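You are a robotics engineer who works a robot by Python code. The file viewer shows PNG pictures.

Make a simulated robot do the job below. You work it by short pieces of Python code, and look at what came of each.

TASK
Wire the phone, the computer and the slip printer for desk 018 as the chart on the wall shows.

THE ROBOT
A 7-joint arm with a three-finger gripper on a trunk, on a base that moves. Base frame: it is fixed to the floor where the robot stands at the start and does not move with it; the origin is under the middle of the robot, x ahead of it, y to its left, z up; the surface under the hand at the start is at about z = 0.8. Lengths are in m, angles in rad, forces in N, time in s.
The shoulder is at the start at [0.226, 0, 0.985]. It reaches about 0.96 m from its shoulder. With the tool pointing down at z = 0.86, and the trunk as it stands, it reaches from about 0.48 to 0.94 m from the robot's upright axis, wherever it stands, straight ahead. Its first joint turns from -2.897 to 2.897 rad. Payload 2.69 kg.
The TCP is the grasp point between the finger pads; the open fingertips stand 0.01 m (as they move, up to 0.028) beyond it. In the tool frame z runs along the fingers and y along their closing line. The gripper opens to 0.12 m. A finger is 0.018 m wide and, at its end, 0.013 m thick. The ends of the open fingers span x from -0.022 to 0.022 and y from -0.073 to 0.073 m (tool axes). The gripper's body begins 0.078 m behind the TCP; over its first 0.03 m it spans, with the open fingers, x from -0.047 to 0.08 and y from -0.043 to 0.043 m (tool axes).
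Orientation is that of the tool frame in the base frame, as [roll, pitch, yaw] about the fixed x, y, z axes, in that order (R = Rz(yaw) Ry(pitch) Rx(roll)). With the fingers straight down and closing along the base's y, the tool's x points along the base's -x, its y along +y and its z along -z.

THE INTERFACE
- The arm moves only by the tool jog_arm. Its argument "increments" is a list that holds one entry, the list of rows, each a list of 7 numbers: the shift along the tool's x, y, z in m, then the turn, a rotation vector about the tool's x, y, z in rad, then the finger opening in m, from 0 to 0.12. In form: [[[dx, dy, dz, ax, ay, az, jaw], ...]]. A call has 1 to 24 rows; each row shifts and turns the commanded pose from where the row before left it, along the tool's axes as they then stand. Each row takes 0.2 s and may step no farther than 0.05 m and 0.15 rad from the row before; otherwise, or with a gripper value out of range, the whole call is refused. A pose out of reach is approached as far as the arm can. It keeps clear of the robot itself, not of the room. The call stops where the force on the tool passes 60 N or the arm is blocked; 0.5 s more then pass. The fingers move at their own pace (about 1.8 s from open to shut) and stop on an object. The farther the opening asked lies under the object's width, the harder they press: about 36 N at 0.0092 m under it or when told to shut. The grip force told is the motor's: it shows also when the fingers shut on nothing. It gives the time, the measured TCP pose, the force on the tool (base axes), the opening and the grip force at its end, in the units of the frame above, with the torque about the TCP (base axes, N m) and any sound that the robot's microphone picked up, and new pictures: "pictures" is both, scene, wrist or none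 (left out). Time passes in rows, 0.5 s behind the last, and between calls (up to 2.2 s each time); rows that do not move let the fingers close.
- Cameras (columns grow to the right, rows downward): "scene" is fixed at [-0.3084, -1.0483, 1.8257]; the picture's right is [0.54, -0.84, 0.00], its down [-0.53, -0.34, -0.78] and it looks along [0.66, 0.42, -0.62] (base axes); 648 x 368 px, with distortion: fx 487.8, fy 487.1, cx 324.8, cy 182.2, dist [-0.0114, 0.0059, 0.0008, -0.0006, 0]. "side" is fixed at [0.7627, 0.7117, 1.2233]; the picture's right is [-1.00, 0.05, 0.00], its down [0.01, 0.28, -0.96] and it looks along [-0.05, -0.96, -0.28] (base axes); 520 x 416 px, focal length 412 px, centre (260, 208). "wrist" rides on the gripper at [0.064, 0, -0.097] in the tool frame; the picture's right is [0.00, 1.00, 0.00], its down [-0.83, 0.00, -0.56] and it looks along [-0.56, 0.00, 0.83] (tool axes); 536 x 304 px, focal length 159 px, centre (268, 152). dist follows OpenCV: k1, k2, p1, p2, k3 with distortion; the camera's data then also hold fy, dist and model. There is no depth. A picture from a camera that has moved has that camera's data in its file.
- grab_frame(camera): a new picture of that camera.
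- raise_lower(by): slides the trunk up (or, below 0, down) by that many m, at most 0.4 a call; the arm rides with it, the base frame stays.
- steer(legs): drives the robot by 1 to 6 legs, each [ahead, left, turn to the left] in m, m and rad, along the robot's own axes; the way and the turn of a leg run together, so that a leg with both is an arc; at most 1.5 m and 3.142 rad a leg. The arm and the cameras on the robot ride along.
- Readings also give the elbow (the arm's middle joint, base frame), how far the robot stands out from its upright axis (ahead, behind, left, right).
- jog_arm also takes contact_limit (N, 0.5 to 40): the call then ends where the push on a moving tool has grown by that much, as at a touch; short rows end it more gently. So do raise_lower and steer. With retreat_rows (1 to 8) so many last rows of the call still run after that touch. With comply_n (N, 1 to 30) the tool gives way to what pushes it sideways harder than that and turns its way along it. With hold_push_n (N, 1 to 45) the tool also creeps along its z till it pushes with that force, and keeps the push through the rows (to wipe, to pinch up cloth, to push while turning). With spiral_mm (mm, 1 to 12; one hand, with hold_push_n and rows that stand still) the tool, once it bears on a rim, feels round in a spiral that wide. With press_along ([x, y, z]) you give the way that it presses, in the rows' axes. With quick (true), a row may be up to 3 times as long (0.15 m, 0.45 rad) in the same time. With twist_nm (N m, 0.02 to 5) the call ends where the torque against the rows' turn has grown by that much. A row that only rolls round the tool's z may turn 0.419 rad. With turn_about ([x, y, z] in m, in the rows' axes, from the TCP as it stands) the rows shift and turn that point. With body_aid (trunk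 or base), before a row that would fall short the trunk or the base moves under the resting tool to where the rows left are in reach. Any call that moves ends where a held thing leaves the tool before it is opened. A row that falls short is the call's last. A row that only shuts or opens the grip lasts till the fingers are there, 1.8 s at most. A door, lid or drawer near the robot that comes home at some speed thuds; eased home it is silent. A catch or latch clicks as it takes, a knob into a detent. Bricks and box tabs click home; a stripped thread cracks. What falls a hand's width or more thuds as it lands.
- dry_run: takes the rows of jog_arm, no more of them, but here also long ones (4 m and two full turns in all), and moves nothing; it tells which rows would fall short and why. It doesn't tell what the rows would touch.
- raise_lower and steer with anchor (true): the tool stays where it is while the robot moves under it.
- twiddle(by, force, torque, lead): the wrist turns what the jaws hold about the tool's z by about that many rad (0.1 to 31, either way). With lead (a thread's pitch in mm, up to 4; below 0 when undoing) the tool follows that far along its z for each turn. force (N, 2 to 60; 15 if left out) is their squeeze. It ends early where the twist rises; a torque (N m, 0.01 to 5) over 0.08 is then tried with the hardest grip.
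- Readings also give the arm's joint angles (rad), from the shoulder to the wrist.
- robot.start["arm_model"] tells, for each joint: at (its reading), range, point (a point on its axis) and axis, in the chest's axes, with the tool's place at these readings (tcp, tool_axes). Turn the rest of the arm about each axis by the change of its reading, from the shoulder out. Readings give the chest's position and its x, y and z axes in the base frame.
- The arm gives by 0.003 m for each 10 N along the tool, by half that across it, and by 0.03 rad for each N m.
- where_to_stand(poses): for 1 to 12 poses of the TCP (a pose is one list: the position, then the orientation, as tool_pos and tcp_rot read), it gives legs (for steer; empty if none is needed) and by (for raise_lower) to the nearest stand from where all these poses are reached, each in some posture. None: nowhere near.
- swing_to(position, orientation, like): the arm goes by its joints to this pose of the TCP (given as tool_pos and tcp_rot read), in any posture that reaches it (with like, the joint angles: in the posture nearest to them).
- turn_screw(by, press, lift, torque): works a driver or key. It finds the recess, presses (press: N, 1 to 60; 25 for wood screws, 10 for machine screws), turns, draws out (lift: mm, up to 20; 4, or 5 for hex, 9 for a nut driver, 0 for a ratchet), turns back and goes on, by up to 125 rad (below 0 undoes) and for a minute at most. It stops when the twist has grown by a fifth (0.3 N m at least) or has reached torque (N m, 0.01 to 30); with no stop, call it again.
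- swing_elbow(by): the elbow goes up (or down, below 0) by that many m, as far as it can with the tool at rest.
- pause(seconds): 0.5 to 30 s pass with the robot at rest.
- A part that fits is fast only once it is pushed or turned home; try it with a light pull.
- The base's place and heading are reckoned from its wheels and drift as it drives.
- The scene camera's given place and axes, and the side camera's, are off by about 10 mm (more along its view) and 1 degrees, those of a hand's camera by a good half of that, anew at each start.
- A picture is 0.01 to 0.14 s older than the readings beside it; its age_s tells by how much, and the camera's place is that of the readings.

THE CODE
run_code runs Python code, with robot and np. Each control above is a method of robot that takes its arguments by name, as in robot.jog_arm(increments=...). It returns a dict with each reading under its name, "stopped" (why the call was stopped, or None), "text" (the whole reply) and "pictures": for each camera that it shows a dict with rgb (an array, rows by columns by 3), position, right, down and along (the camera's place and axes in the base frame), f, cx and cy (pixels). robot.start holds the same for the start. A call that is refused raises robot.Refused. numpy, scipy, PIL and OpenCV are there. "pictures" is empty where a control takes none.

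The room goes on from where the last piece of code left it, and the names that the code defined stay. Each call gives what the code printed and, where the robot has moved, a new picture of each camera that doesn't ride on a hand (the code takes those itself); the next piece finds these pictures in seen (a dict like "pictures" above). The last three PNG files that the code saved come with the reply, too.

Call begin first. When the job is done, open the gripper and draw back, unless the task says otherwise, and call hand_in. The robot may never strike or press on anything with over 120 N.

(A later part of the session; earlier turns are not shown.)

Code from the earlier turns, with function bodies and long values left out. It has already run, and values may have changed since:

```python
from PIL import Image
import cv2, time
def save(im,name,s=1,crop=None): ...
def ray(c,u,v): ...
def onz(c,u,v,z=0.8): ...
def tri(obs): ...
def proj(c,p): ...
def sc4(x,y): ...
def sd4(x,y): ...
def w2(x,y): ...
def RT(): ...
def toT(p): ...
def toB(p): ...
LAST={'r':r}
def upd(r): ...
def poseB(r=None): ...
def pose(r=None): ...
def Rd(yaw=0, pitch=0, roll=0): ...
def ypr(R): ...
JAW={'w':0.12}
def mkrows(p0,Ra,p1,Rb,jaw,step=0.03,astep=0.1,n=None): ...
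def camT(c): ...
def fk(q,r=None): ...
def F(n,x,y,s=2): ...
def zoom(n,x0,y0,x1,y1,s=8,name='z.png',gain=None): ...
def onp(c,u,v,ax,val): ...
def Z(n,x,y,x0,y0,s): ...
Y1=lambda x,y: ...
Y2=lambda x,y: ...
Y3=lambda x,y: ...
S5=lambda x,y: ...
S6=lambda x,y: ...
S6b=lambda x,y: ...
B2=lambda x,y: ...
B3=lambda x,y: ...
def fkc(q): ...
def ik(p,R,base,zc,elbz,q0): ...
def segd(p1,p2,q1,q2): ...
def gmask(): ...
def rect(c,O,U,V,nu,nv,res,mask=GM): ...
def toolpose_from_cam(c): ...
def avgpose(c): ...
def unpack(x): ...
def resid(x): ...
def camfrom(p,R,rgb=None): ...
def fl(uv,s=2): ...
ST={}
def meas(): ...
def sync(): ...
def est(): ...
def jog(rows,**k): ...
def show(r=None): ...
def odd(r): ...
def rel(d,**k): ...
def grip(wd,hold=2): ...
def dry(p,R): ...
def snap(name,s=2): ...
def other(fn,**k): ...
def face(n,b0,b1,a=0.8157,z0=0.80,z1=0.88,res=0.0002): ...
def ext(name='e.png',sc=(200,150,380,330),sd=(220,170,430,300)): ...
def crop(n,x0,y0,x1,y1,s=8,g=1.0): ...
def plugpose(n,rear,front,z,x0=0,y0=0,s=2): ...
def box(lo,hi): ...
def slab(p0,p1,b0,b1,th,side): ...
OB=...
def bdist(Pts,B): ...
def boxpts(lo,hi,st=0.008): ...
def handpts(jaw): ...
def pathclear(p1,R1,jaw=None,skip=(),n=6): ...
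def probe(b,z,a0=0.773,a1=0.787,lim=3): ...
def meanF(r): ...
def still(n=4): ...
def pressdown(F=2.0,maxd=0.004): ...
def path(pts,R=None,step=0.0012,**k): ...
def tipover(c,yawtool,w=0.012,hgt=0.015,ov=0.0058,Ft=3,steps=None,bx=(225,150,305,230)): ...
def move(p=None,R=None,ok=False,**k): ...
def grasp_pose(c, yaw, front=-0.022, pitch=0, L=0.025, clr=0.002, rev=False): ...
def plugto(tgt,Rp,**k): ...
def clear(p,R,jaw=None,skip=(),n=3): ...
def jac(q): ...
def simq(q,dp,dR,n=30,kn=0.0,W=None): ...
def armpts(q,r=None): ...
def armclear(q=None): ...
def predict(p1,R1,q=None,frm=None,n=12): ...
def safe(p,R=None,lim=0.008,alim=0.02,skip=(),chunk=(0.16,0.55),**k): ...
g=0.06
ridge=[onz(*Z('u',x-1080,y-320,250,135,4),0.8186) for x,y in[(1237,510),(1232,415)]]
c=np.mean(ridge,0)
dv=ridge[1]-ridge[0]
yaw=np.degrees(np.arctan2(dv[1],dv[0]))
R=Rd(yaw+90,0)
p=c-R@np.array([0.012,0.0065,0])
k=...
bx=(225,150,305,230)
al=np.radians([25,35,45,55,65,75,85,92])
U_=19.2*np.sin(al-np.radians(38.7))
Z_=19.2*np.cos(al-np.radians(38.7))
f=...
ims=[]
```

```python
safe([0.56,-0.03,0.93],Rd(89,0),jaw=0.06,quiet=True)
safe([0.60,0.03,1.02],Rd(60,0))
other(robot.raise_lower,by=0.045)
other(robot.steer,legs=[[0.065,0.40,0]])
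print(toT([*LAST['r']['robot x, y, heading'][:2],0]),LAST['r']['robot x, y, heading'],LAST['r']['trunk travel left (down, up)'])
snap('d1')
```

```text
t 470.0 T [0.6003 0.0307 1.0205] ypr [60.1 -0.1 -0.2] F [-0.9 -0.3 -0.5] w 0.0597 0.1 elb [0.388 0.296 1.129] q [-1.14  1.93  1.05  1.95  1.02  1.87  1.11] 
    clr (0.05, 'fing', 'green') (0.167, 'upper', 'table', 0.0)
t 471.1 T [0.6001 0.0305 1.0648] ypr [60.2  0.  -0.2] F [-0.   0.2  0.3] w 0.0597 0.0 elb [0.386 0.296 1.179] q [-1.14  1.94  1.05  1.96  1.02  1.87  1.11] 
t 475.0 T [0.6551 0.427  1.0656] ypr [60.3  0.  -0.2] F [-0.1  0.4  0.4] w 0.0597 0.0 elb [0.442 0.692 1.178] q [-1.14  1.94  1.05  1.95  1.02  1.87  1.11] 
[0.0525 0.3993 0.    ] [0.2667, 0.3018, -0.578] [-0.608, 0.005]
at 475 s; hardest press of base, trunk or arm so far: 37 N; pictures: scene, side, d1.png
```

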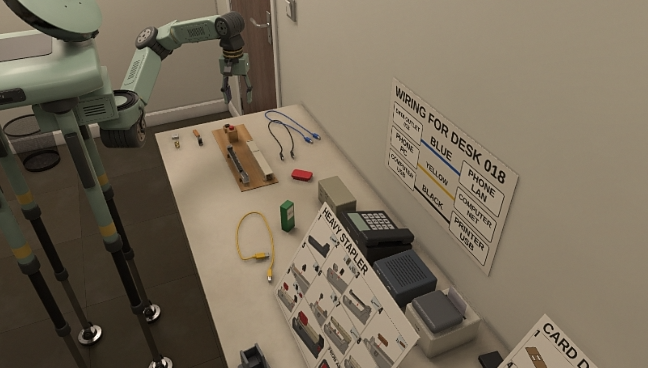

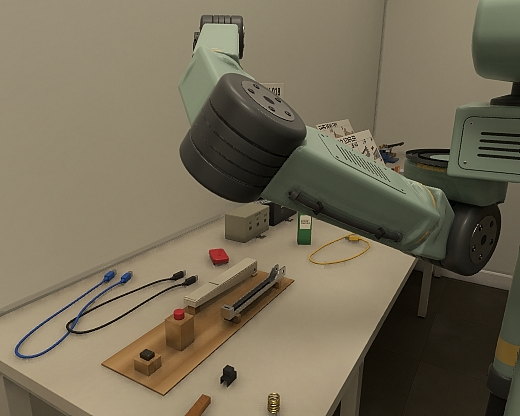

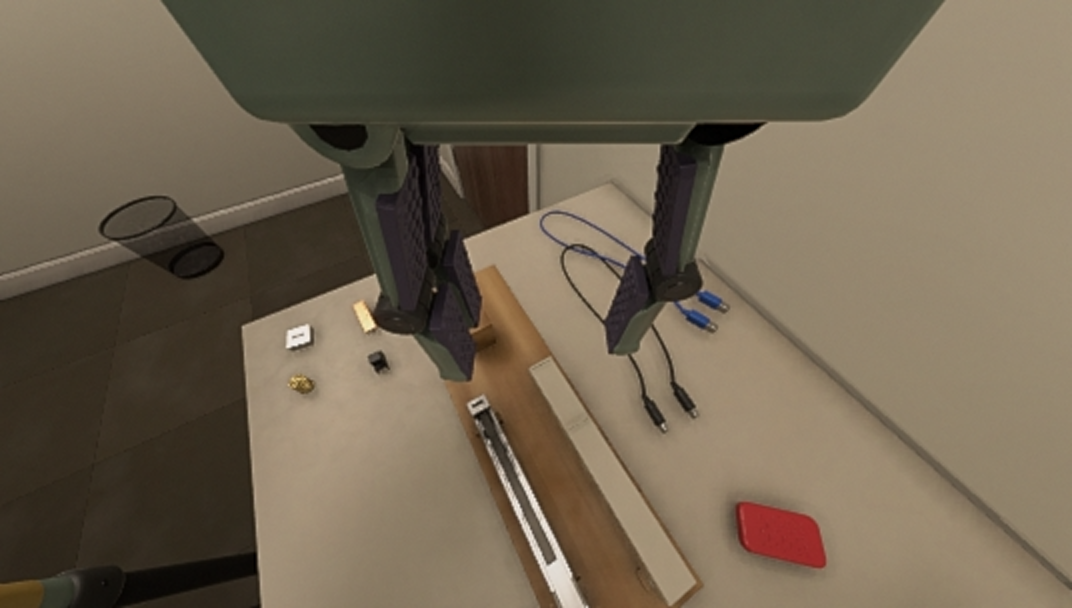

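```python
print('jig corner now',onz(*F('d1',703,586),0.803),'before',onz(*F('s4',163,481),0.803),onz(*F('b1',496,477),0.803))
print('jig far',onz(*F('d1',495,266),0.803),'table corners',onz(*F('d1',242,325),0.8),onz(*F('d1',612,182),0.8))
OB['table']=box((0.385,-1.5,0.76),(1.0,0.83,0.8));OB['jig']=box((0.60,0.25,0.8),(0.735,0.69,0.87))
safe([0.83,0.56,0.93],Rd(70,0),jaw=0.09); snap('d2')
safe([0.85,0.66,0.86],Rd(80,0),jaw=0.09); snap('d3')
```

```text
jig corner now [0.7208 0.2496 0.803 ] before [0.7237 0.2544 0.803 ] [0.7246 0.2531 0.803 ]
jig far [0.7171 0.6728 0.803 ] table corners [0.3736 0.7492 0.8   ] [0.9988 0.7546 0.8   ]
t 478.0 T [0.8318 0.5596 0.9307] ypr [70.  -0.1  0.2] F [-0.9  0.1  0. ] w 0.0893 0.0 elb [0.5   0.685 1.106] q [-1.    1.76  1.44  1.44  1.4   1.73  1.47] 
    clr (0.046, 'fing', 'jig') (0.123, 'fore', 'wall', 0.0)
t 479.5 T [0.85   0.6607 0.8609] ypr [80.2  0.1 -0.1] F [-0.5  0.  -0.2] w 0.0893 0.0 elb [0.489 0.696 1.067] q [-1.03  1.67  1.53  1.23  1.49  1.64  1.55] 
    clr (0.041, 'fing', 'jig') (0.105, 'fore', 'wall', 0.0)
at 479 s; hardest press of base, trunk or arm so far: 37 N; pictures: scene, side, d2.png, d3.png
```

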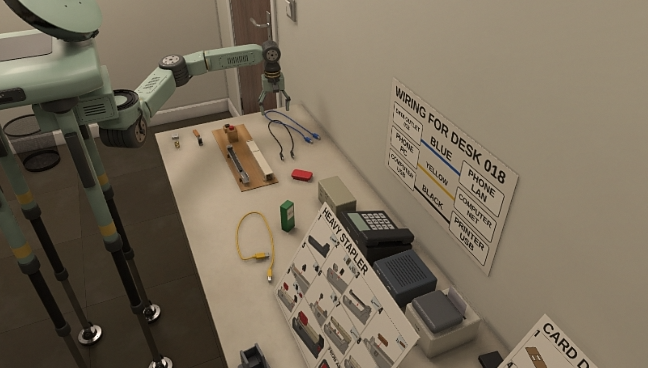

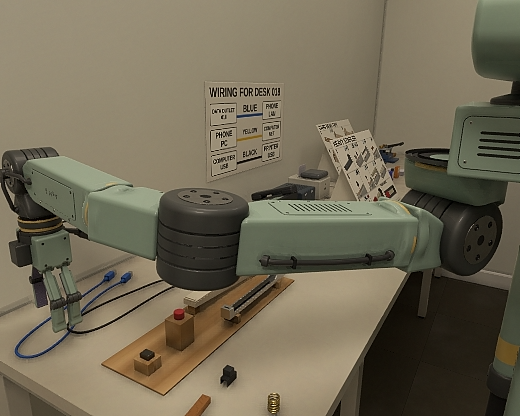

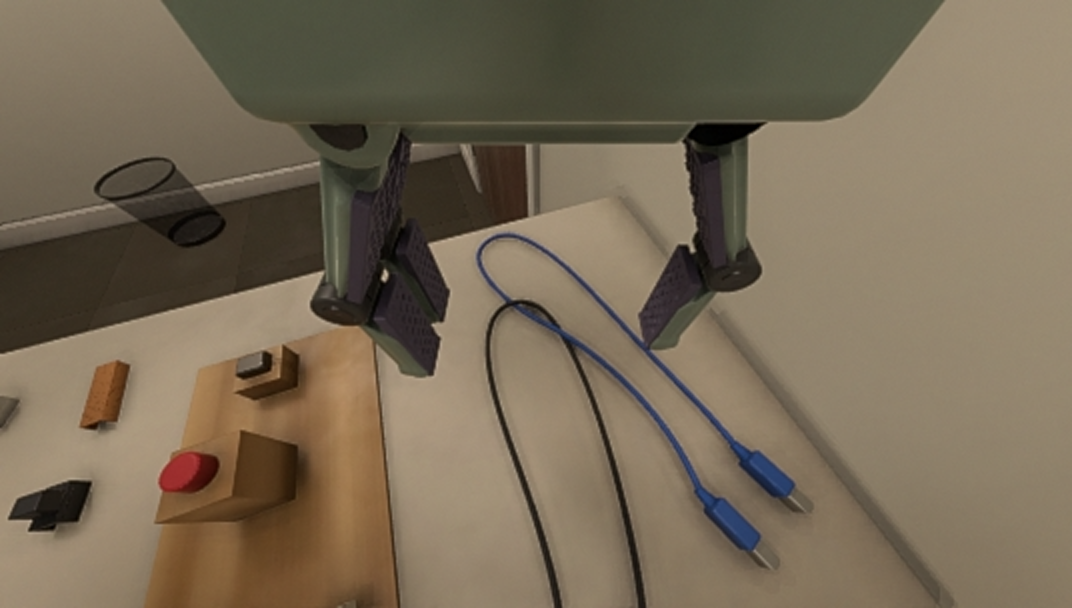

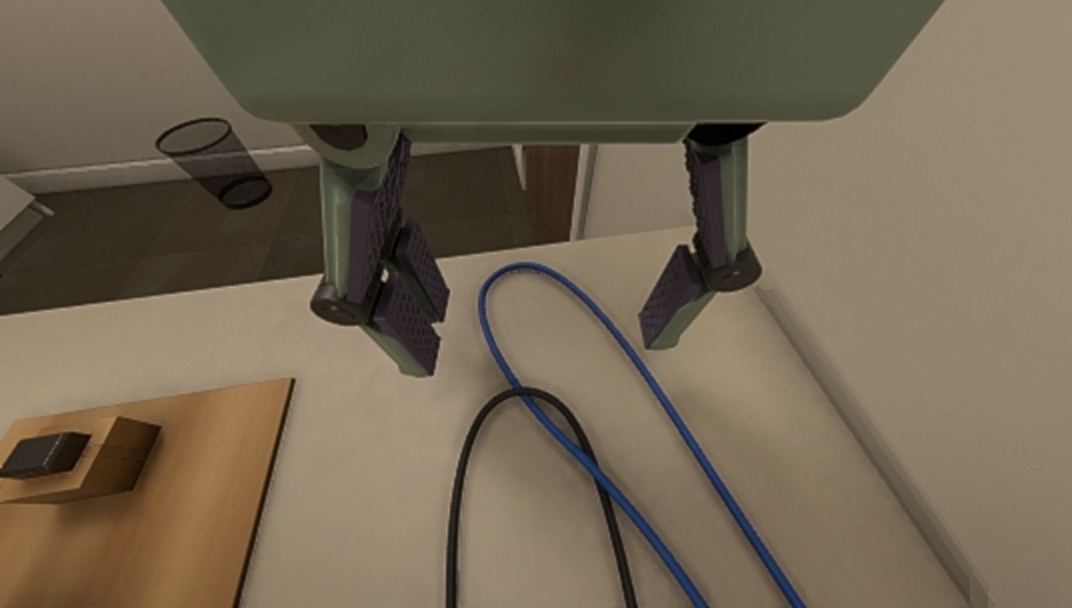

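```python
bl=[(700,490),(685,455),(660,420),(620,378),(575,342),(530,314),(497,288),(480,262),(485,243),(505,235),(535,243),(575,275),(620,322),(680,385),(738,447)]
Q=np.array([onz(*F('d2',x,y),0.803) for x,y in bl]);sl=np.r_[0,np.cumsum(np.linalg.norm(np.diff(Q,axis=0),axis=1))];print(np.c_[Q[:,:2],sl])
print('apex',[onz(*F('d3',x,y),0.803)[:2] for x,y in[(482,300),(490,278),(505,268),(525,265),(548,270),(575,288)]])
print('black apex',onz(*F('d3',525,391),0.807))
print('red',[onz(*F('b1',x,y),0.818)[:2] for x,y in[(568,402),(555,440),(635,478),(650,430)]])
print('green base',[onz(*F('v4',x,y),0.8)[:2] for x,y in[(252,404),(258,467),(203,496)]],[onz(*F('t6',x,y),0.8)[:2] for x,y in[(762,437),(830,511)]])
print('green top',tri([F('u6',181,231),F('v3',141,205)]),tri([F('u6',163,310),F('v3',53,297)]),tri([F('u6',224,268),F('v3',150,263)]),tri([F('u6',117,266),F('v3',58,232)]))
```

```text
[[0.9076 0.4717 0.    ]
 [0.9104 0.4924 0.0209]
 [0.9067 0.5179 0.0466]
 [0.8945 0.5553 0.086 ]
 [0.8742 0.5952 0.1308]
 [0.8481 0.6334 0.177 ]
 [0.8285 0.6703 0.2188]
 [0.8214 0.7063 0.2555]
 [0.8323 0.7293 0.281 ]
 [0.8548 0.7333 0.3038]
 [0.8803 0.7119 0.3371]
 [0.9021 0.6598 0.3935]
 [0.9179 0.5997 0.4557]
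 [0.9347 0.5351 0.5224]
 [0.9472 0.4846 0.5745]]
apex [array([0.8207, 0.7087]), array([0.8271, 0.7255]), array([0.8379, 0.7325]), array([0.8516, 0.7329]), array([0.8663, 0.726 ]), array([0.8808, 0.7083])]
black apex [0.8392 0.6452 0.807 ]
red [array([0.7958, 0.2834]), array([0.7739, 0.2584]), array([0.8172, 0.2148]), array([0.8465, 0.2403])]
green base [array([0.6984, 0.0251]), array([0.6682, 0.0067]), array([0.6558, 0.0263])] [array([0.6674, 0.0083]), array([0.6977, 0.0262])]
green top (array([ 0.5192, -0.2138,  1.0114]), [0.0158, 0.0158]) (array([ 0.5419, -0.223 ,  1.0265]), [0.0067, 0.0067]) (array([ 0.5249, -0.2234,  1.0287]), [0.0138, 0.0138]) (array([ 0.5336, -0.216 ,  1.011 ]), [0.0111, 0.0111])
at 479 s; hardest press of base, trunk or arm so far: 37 N; pictures: none, as the robot has not moved
```

```python
OB['red']=box((0.772,0.212,0.8),(0.85,0.285,0.822));OB['green']=box((0.654,0.004,0.8),(0.70,0.046,0.90))
p=np.array([0.8325,0.728,0.8292]);R=Rd(35,0)
safe(p+[0,0,0.03],R,jaw=0.026);move(p,R,step=0.008,quiet=True);snap('u0',0)
grip(0.008,0);r=grip(0.0,3);snap('u1',0);assert r['width']>0.002
safe([0.83,0.71,0.92],Rd(35,3),step=0.012);snap('d4')
ext(sc=(230,50,350,190),sd=(0,230,220,380))
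Image.fromarray(np.hstack([crop(n,225,130,325,230,5,1.5) for n in('u0','u1')])).save('z1.png')
```

```text
t 482.0 T [0.8328 0.7285 0.8594] ypr [34.9 -0.2 -0. ] F [-0.3  0.1  0.1] w 0.0263 0.1 elb [0.473 0.707 1.062] q [-1.09  1.66  1.53  1.14  1.51  1.65  2.5 ] 
    clr (0.071, 'fing', 'jig') (0.123, 'fore', 'wall', 0.0)
t 483.7 T [0.8331 0.7289 0.8305] ypr [35.   0.3  0.3] F [ 0.   0.5 -0.3] w 0.0088 0.0 elb [0.471 0.708 1.053] q [-1.1   1.62  1.56  1.16  1.53  1.6   2.49] 
   >> mean force: [0.2, -0.11, 0.06]
t 485.3 T [0.8331 0.7288 0.8306] ypr [34.9  0.3  0.3] F [-0.2  0.8  0.7] w 0.0011 35.7 elb [0.471 0.708 1.053] q [-1.1   1.62  1.56  1.16  1.53  1.61  2.49] 
   >> mean force: [-0.05, -0.2, 0.06]
Traceback (most recent call last):
  File "code74", line 5, in <module>
    grip(0.008,0);r=grip(0.0,3);snap('u1',0);assert r['width']>0.002
                                                    ^^^^^^^^^^^^^^^^
AssertionError
at 485 s; hardest press of base, trunk or arm so far: 37 N; pictures: scene, side
```

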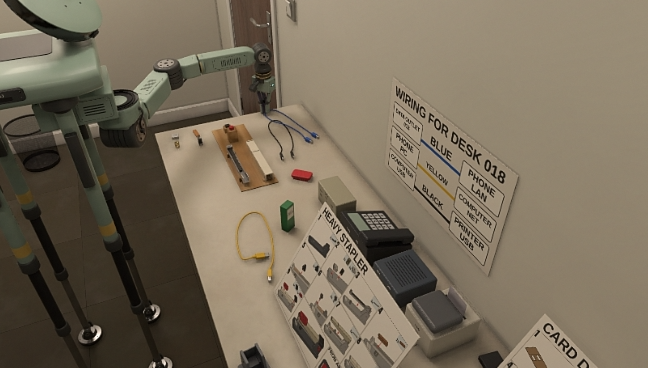

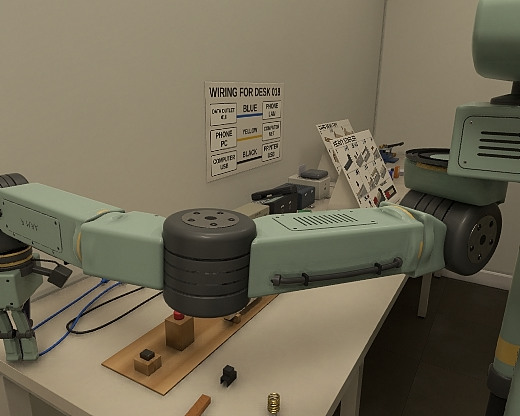

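```python
Image.fromarray(np.hstack([crop(n,225,130,325,230,6,1.5) for n in('u0','u1')])).save('z1.png')
```

```text
at 485 s; hardest press of base, trunk or arm so far: 37 N; pictures: z1.png
```

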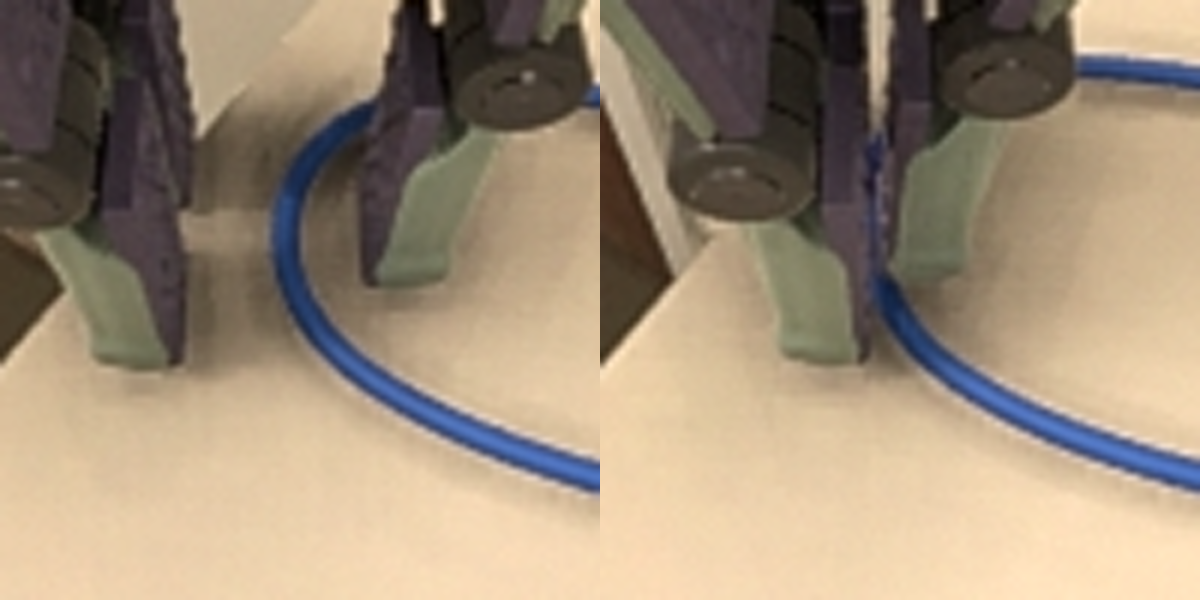

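```python
def touchdown(maxd=0.008,up=0.0003):
    p0,Ra=est();jog([[0,0,0,0,0,0,JAW['w']]]*2)
    r=jog(mkrows(p0,Ra,p0+[0,0,-maxd],Ra,JAW['w'],0.0008),contact_limit=2.5)
    print('  touchdown',ST['pm'],bool(r['stopped']))
    if up: rel([0,0,up],quiet=True)
    return r
grip(0.013,0);touchdown(up=0)
r=grip(0.0,3);snap('u1',0)
Image.fromarray(np.hstack([crop(n,225,130,325,230,6,1.5) for n in('u0','u1')])).save('z1.png')
```

```text
t 486.0 T [0.8331 0.7288 0.8305] ypr [34.9  0.2  0.3] F [ 1.3 -0.3  0.2] w 0.013 0.2 elb [0.471 0.708 1.053] q [-1.1   1.62  1.56  1.16  1.53  1.61  2.49] 
   >> mean force: [0.09, 0.29, 0.12]
  touchdown [0.8318 0.7278 0.8266] True
t 489.9 T [0.8318 0.7277 0.8268] ypr [34.9  0.2  0.3] F [-0.2 -1.1  2.1] w 0.0031 34.9 elb [0.473 0.706 1.049] q [-1.1   1.62  1.56  1.16  1.54  1.6   2.49] 
   >> mean force: [-0.13, -0.28, 0.45]
at 490 s; hardest press of base, trunk or arm so far: 37 N; pictures: scene, side, z1.png
```

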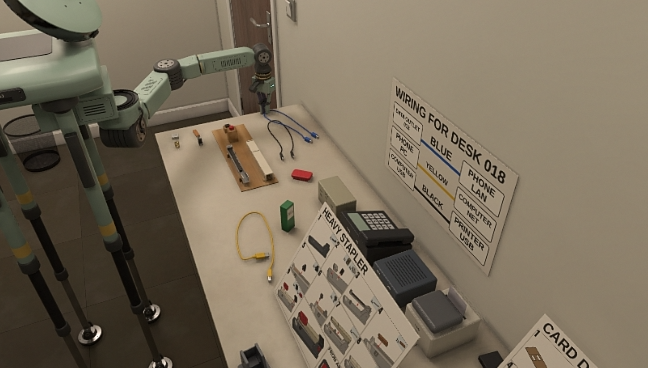

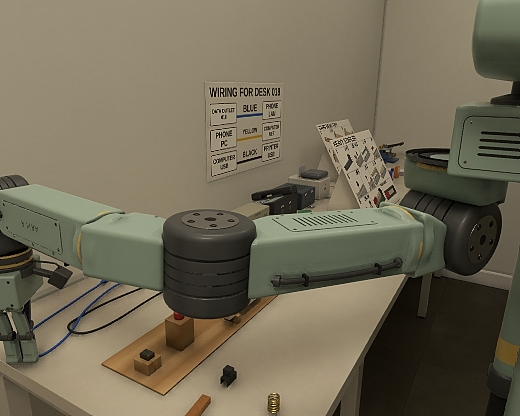

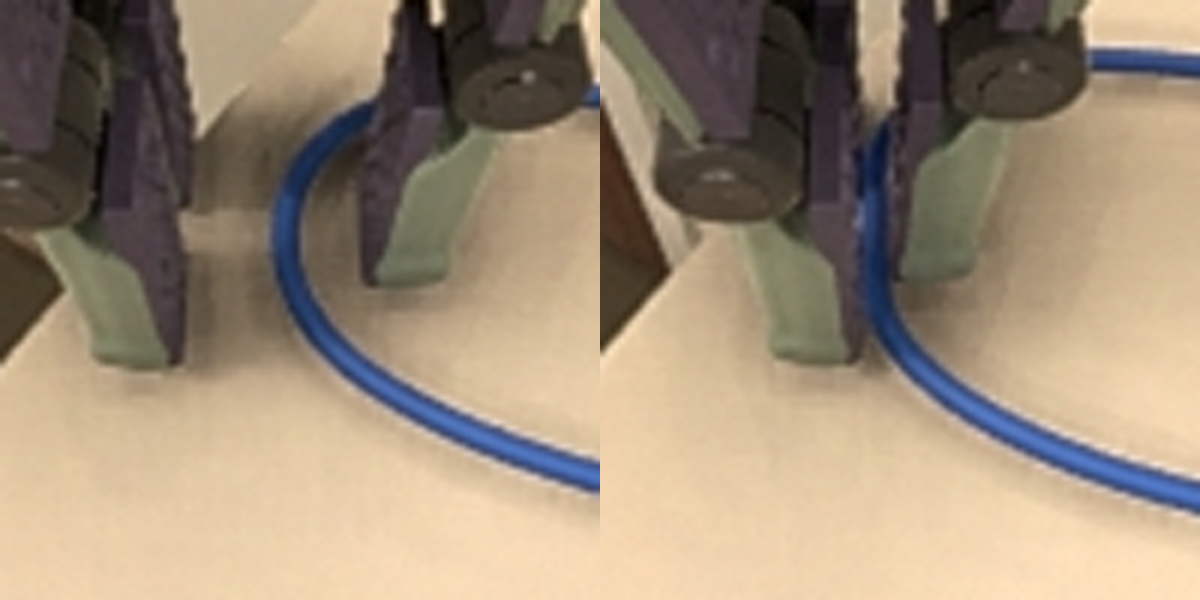

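```python
E=[]
def exti(sc=(200,150,380,330),sd=(220,170,430,300),H=420):
    a=robot.grab_frame(camera='scene')['pictures']['scene']['rgb'][sc[1]:sc[3],sc[0]:sc[2]]
    b=robot.grab_frame(camera='side')['pictures']['side']['rgb'][sd[1]:sd[3],sd[0]:sd[2]]
    return np.hstack([cv2.resize(np.ascontiguousarray(x),(int(x.shape[1]*H/x.shape[0]),H),interpolation=cv2.INTER_CUBIC) for x in (a,b)])
k=dict(sc=(220,40,350,190),sd=(0,200,240,390))
safe([0.832,0.715,0.91],Rd(35,3),step=0.012);E.append(exti(**k))
safe([0.835,0.69,1.0],Rd(35,8),step=0.012);E.append(exti(**k));snap('d4')
Image.fromarray(np.vstack(E)).save('e.png')
```

```text
t 492.3 T [0.8329 0.7162 0.9119] ypr [35.   2.9 -0. ] F [-0.  -0.1 -0.8] w 0.0036 35.9 elb [0.464 0.705 1.092] q [-1.12  1.73  1.48  1.21  1.48  1.67  2.44] 
    clr (0.06, 'cam', 'jig') (0.133, 'fore', 'wall', 0.0)
t 494.3 T [0.8358 0.6905 1.0016] ypr [34.9  7.7 -0.4] F [ 0.5 -1.1  0.1] w 0.0036 35.7 elb [0.462 0.696 1.139] q [-1.12  1.85  1.4   1.24  1.44  1.72  2.39] 
    clr (0.081, 'fing', 'jig') (0.148, 'fore', 'wall', 0.0)
at 494 s; hardest press of base, trunk or arm so far: 37 N; pictures: scene, side, d4.png, e.png
```

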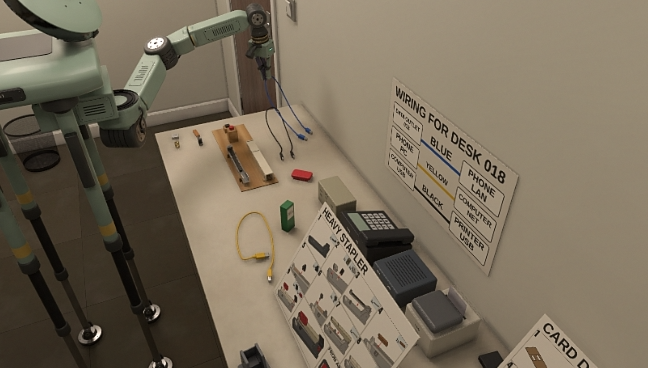

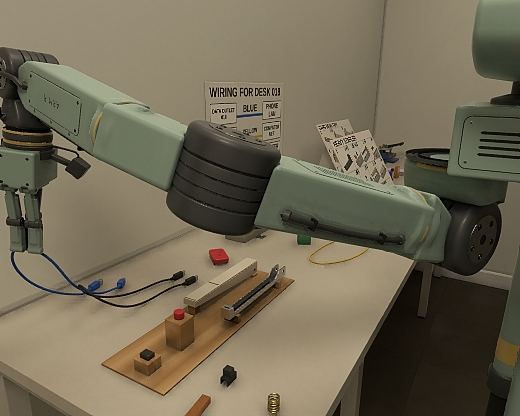

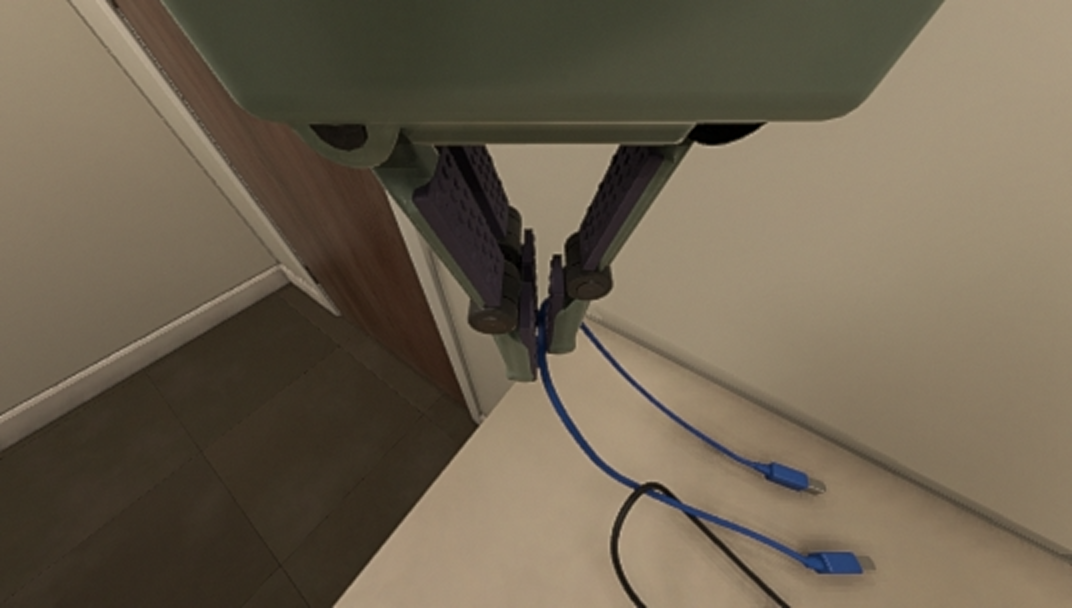

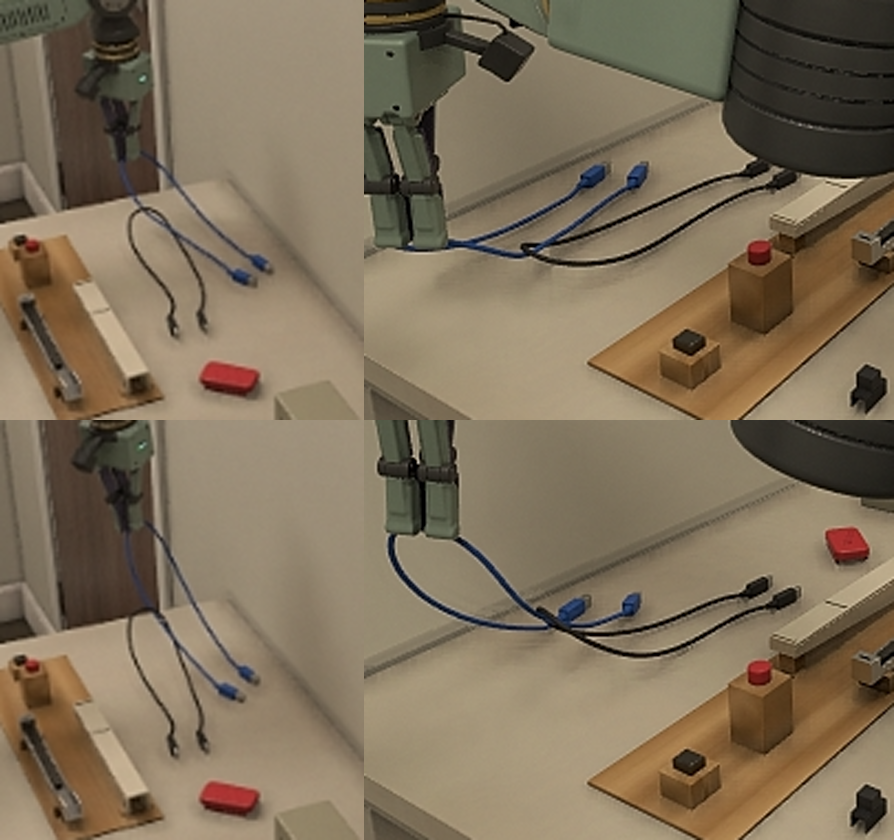

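```python
E=[];k=dict(sc=(220,0,370,190),sd=(0,150,260,380))
safe([0.845,0.685,1.08],Rd(35,14),step=0.01);E.append(exti(**k))
safe([0.85,0.675,1.15],Rd(35,20),step=0.01);E.append(exti(**k));snap('d4')
Image.fromarray(np.vstack(E)).save('e.png')
```

```text
t 496.6 T [0.8447 0.6845 1.0789] ypr [35.2 14.2 -0. ] F [-0.1 -0.6 -0.2] w 0.0036 36.1 elb [0.461 0.68  1.179] q [-1.09  1.96  1.35  1.19  1.45  1.73  2.39] 
    clr (0.116, 'side', 'wall') (0.158, 'fore', 'wall', 0.0)
t 498.6 T [0.8515 0.676  1.1497] ypr [35.3 19.9  0.1] F [ 1.1 -0.1  0.3] w 0.0036 36.0 elb [0.461 0.656 1.21 ] q [-1.05  2.06  1.31  1.11  1.46  1.75  2.41] 
    clr (0.117, 'side', 'wall') (0.17, 'fore', 'wall', 0.0)
at 500 s; hardest press of base, trunk or arm so far: 37 N; pictures: scene, side, d4.png, e.png
```

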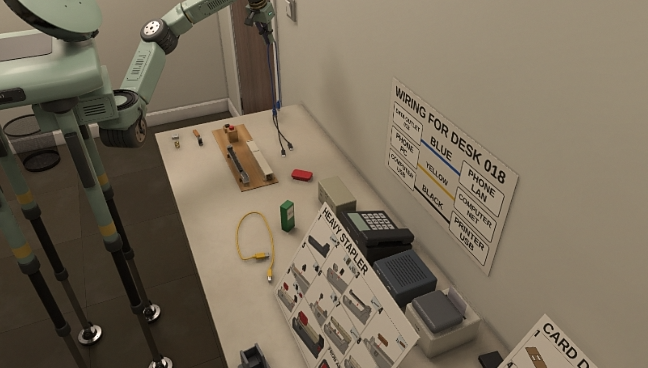

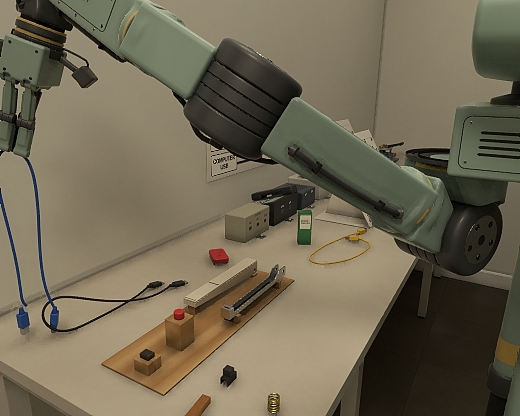

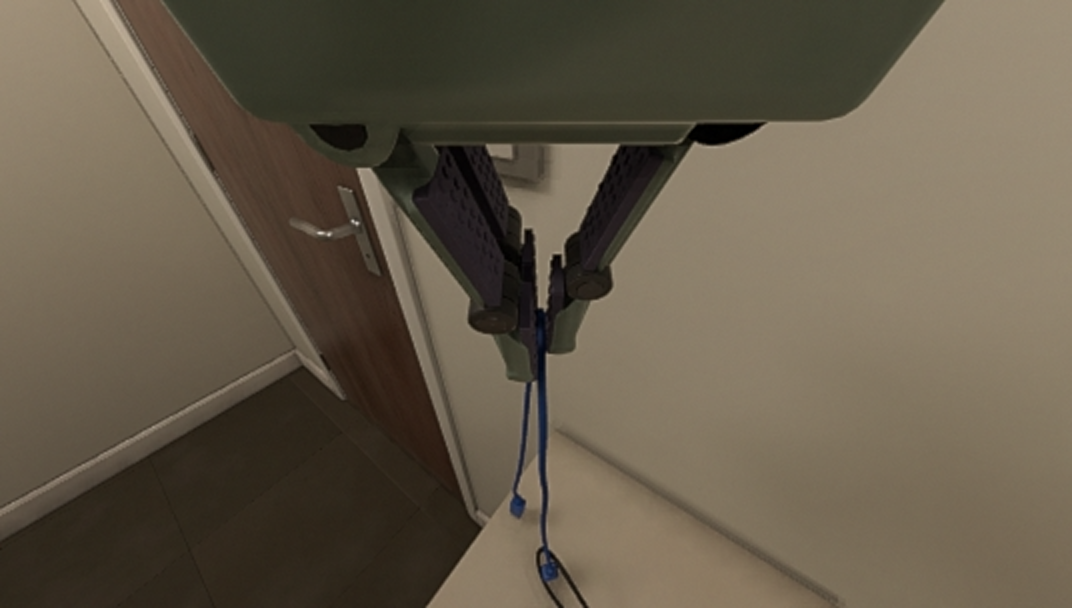

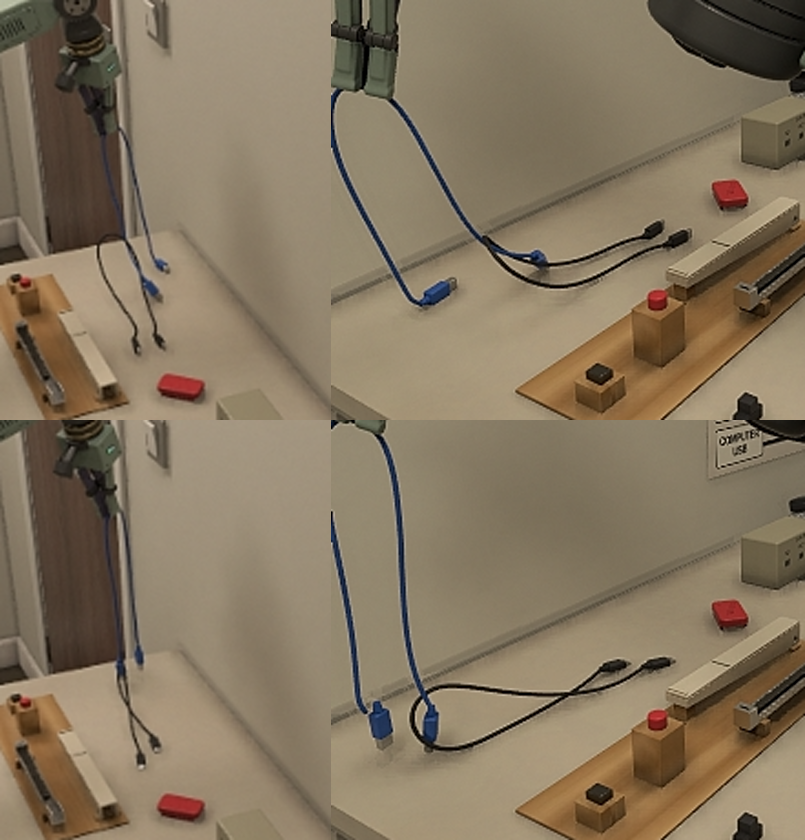

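```python
E=[]
safe([0.855,0.67,1.225],Rd(35,28),step=0.01,hold=4);E.append(exti(**k));snap('d4')
Image.fromarray(np.vstack(E)).save('e.png')
```

```text
t 505.0 T [0.855  0.6698 1.2254] ypr [35.2 28.   0.1] F [-0.2 -0.8 -1. ] w 0.0036 36.1 elb [0.463 0.635 1.238] q [-1.02  2.14  1.23  1.04  1.54  1.76  2.45] 
   >> mean force: [0.04, 0.03, -0.51]
    clr (0.118, 'fing', 'wall') (0.173, 'upper', 'table', 0.0)
at 506 s; hardest press of base, trunk or arm so far: 37 N; pictures: scene, side, d4.png, e.png
```

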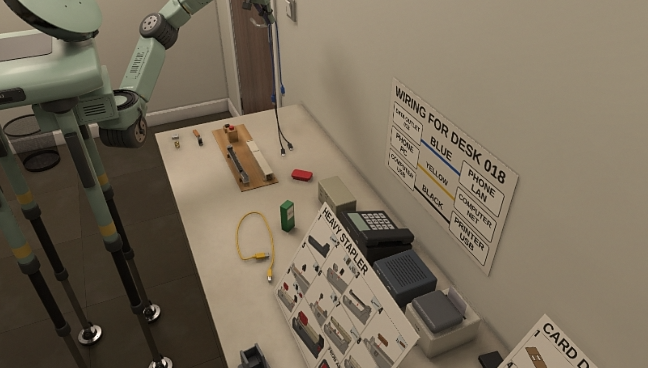

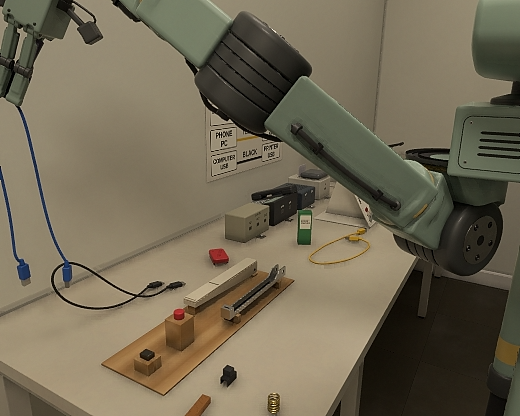

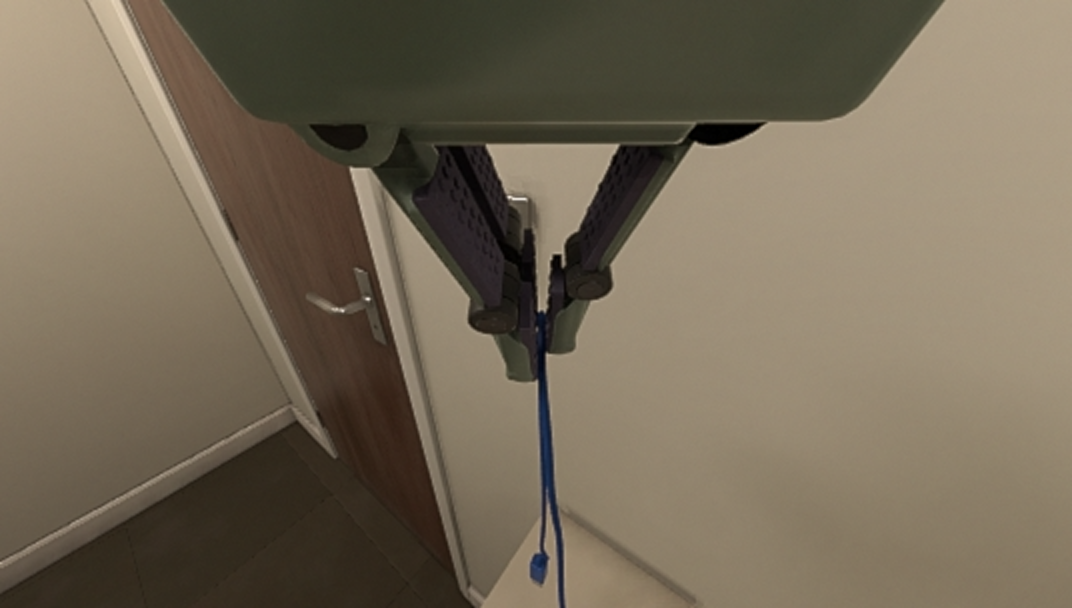

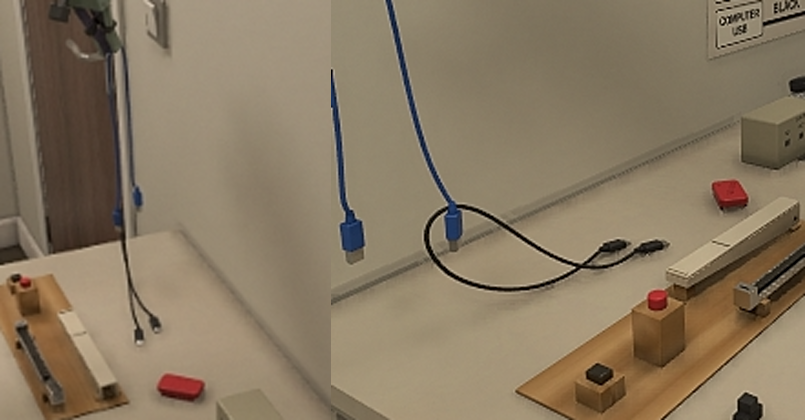

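```python
a=exti(sc=(255,70,315,165),sd=(10,235,130,325),H=500)
safe([0.80,0.66,1.235],Rd(35,28),step=0.008,hold=4)
b=exti(sc=(245,70,305,165),sd=(10,235,130,325),H=500)
Image.fromarray(np.vstack([a,b])).save('e.png')
```

```text
t 512.2 T [0.8    0.6593 1.235 ] ypr [35.2 27.9  0.1] F [-0.6  0.1 -0.4] w 0.0036 35.8 elb [0.418 0.661 1.239] q [-1.18  2.14  1.1   1.26  1.49  1.81  2.35] 
   >> mean force: [-0.18, 0.42, -0.57]
    clr (0.128, 'fing', 'wall') (0.173, 'upper', 'table', 0.0)
at 513 s; hardest press of base, trunk or arm so far: 37 N; pictures: scene, side, e.png
```

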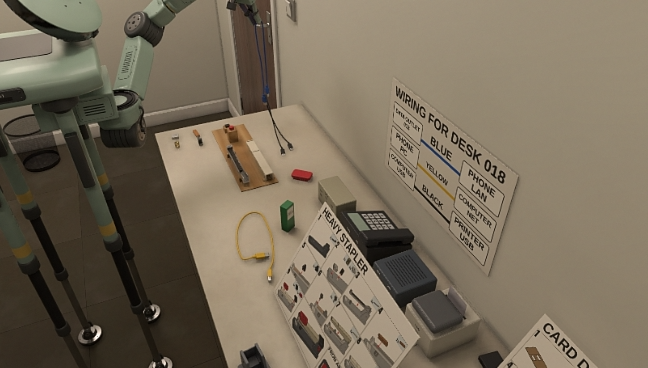

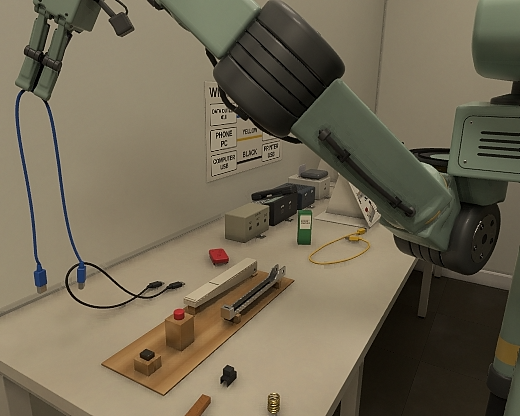

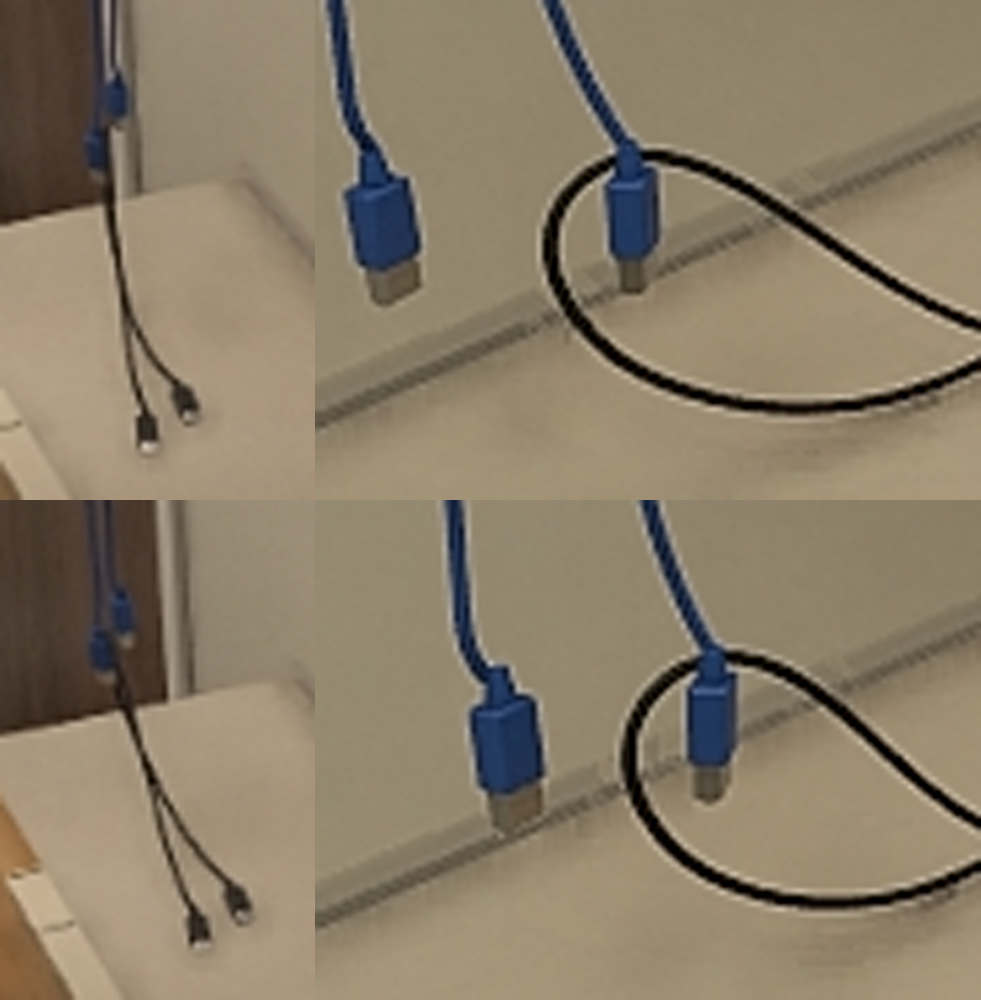

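```python
safe([0.755,0.66,1.245],Rd(35,28),step=0.045,hold=5)
b=exti(sc=(235,70,305,165),sd=(10,235,200,345),H=500)
Image.fromarray(b).save('e.png')
```

```text
t 517.3 T [0.755  0.6597 1.2467] ypr [35.2 28.   0.1] F [ 0.1  0.7 -0.4] w 0.0036 35.7 elb [0.4   0.683 1.225] q [-1.26  2.08  0.94  1.37  1.53  1.92  2.32] 
   >> mean force: [-0.59, 0.3, -0.34]
    clr (0.181, 'fing', 'wall') (0.173, 'upper', 'table', 0.0)
at 518 s; hardest press of base, trunk or arm so far: 37 N; pictures: scene, side, e.png
```

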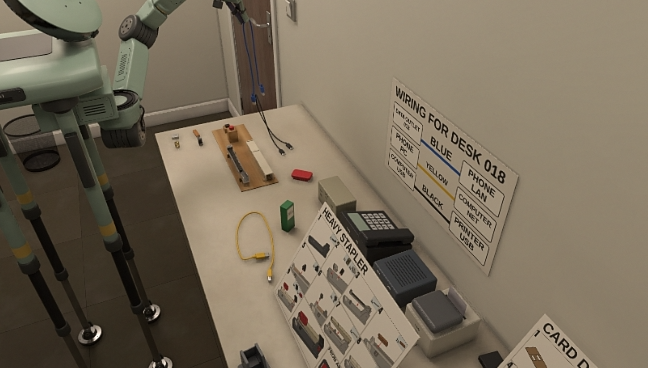

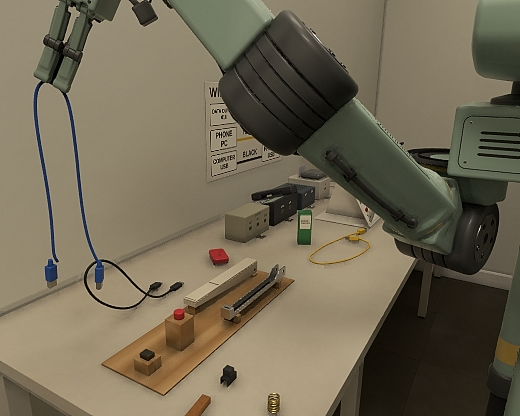

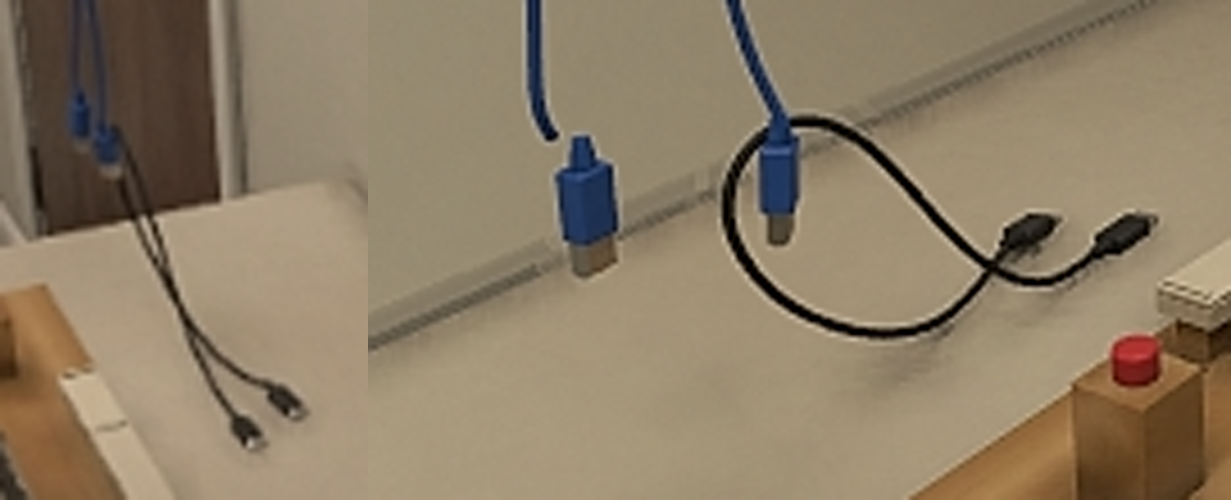

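```python
k=dict(sc=(235,70,315,175),sd=(0,245,200,355),H=400);E=[]
safe([0.84,0.66,1.21],Rd(35,26),step=0.01,quiet=True)
safe([0.85,0.66,1.155],Rd(35,22),step=0.008,hold=3);E.append(exti(**k))
safe([0.77,0.665,1.155],Rd(35,22),step=0.008,hold=3);E.append(exti(**k))
Image.fromarray(np.vstack(E)).save('e.png');snap('d4')
```

```text
t 526.0 T [0.8505 0.6598 1.1548] ypr [34.8 22.1 -0.2] F [-0.6  0.7 -1. ] w 0.0036 36.0 elb [0.467 0.665 1.189] q [-1.04  1.99  1.17  1.19  1.6   1.81  2.36] 
   >> mean force: [0.02, 0.07, -0.09]
    clr (0.122, 'side', 'wall') (0.173, 'upper', 'table', 0.0)
t 530.0 T [0.7686 0.6651 1.1559] ypr [34.8 21.7 -0. ] F [-0.  -0.9 -0.6] w 0.0036 36.2 elb [0.407 0.704 1.18 ] q [-1.26  1.94  1.03  1.48  1.53  1.88  2.26] 
   >> mean force: [-0.18, -0.32, -0.69]
    clr (0.136, 'side', 'wall') (0.173, 'upper', 'table', 0.0)
at 532 s; hardest press of base, trunk or arm so far: 37 N; pictures: scene, side, e.png, d4.png
```

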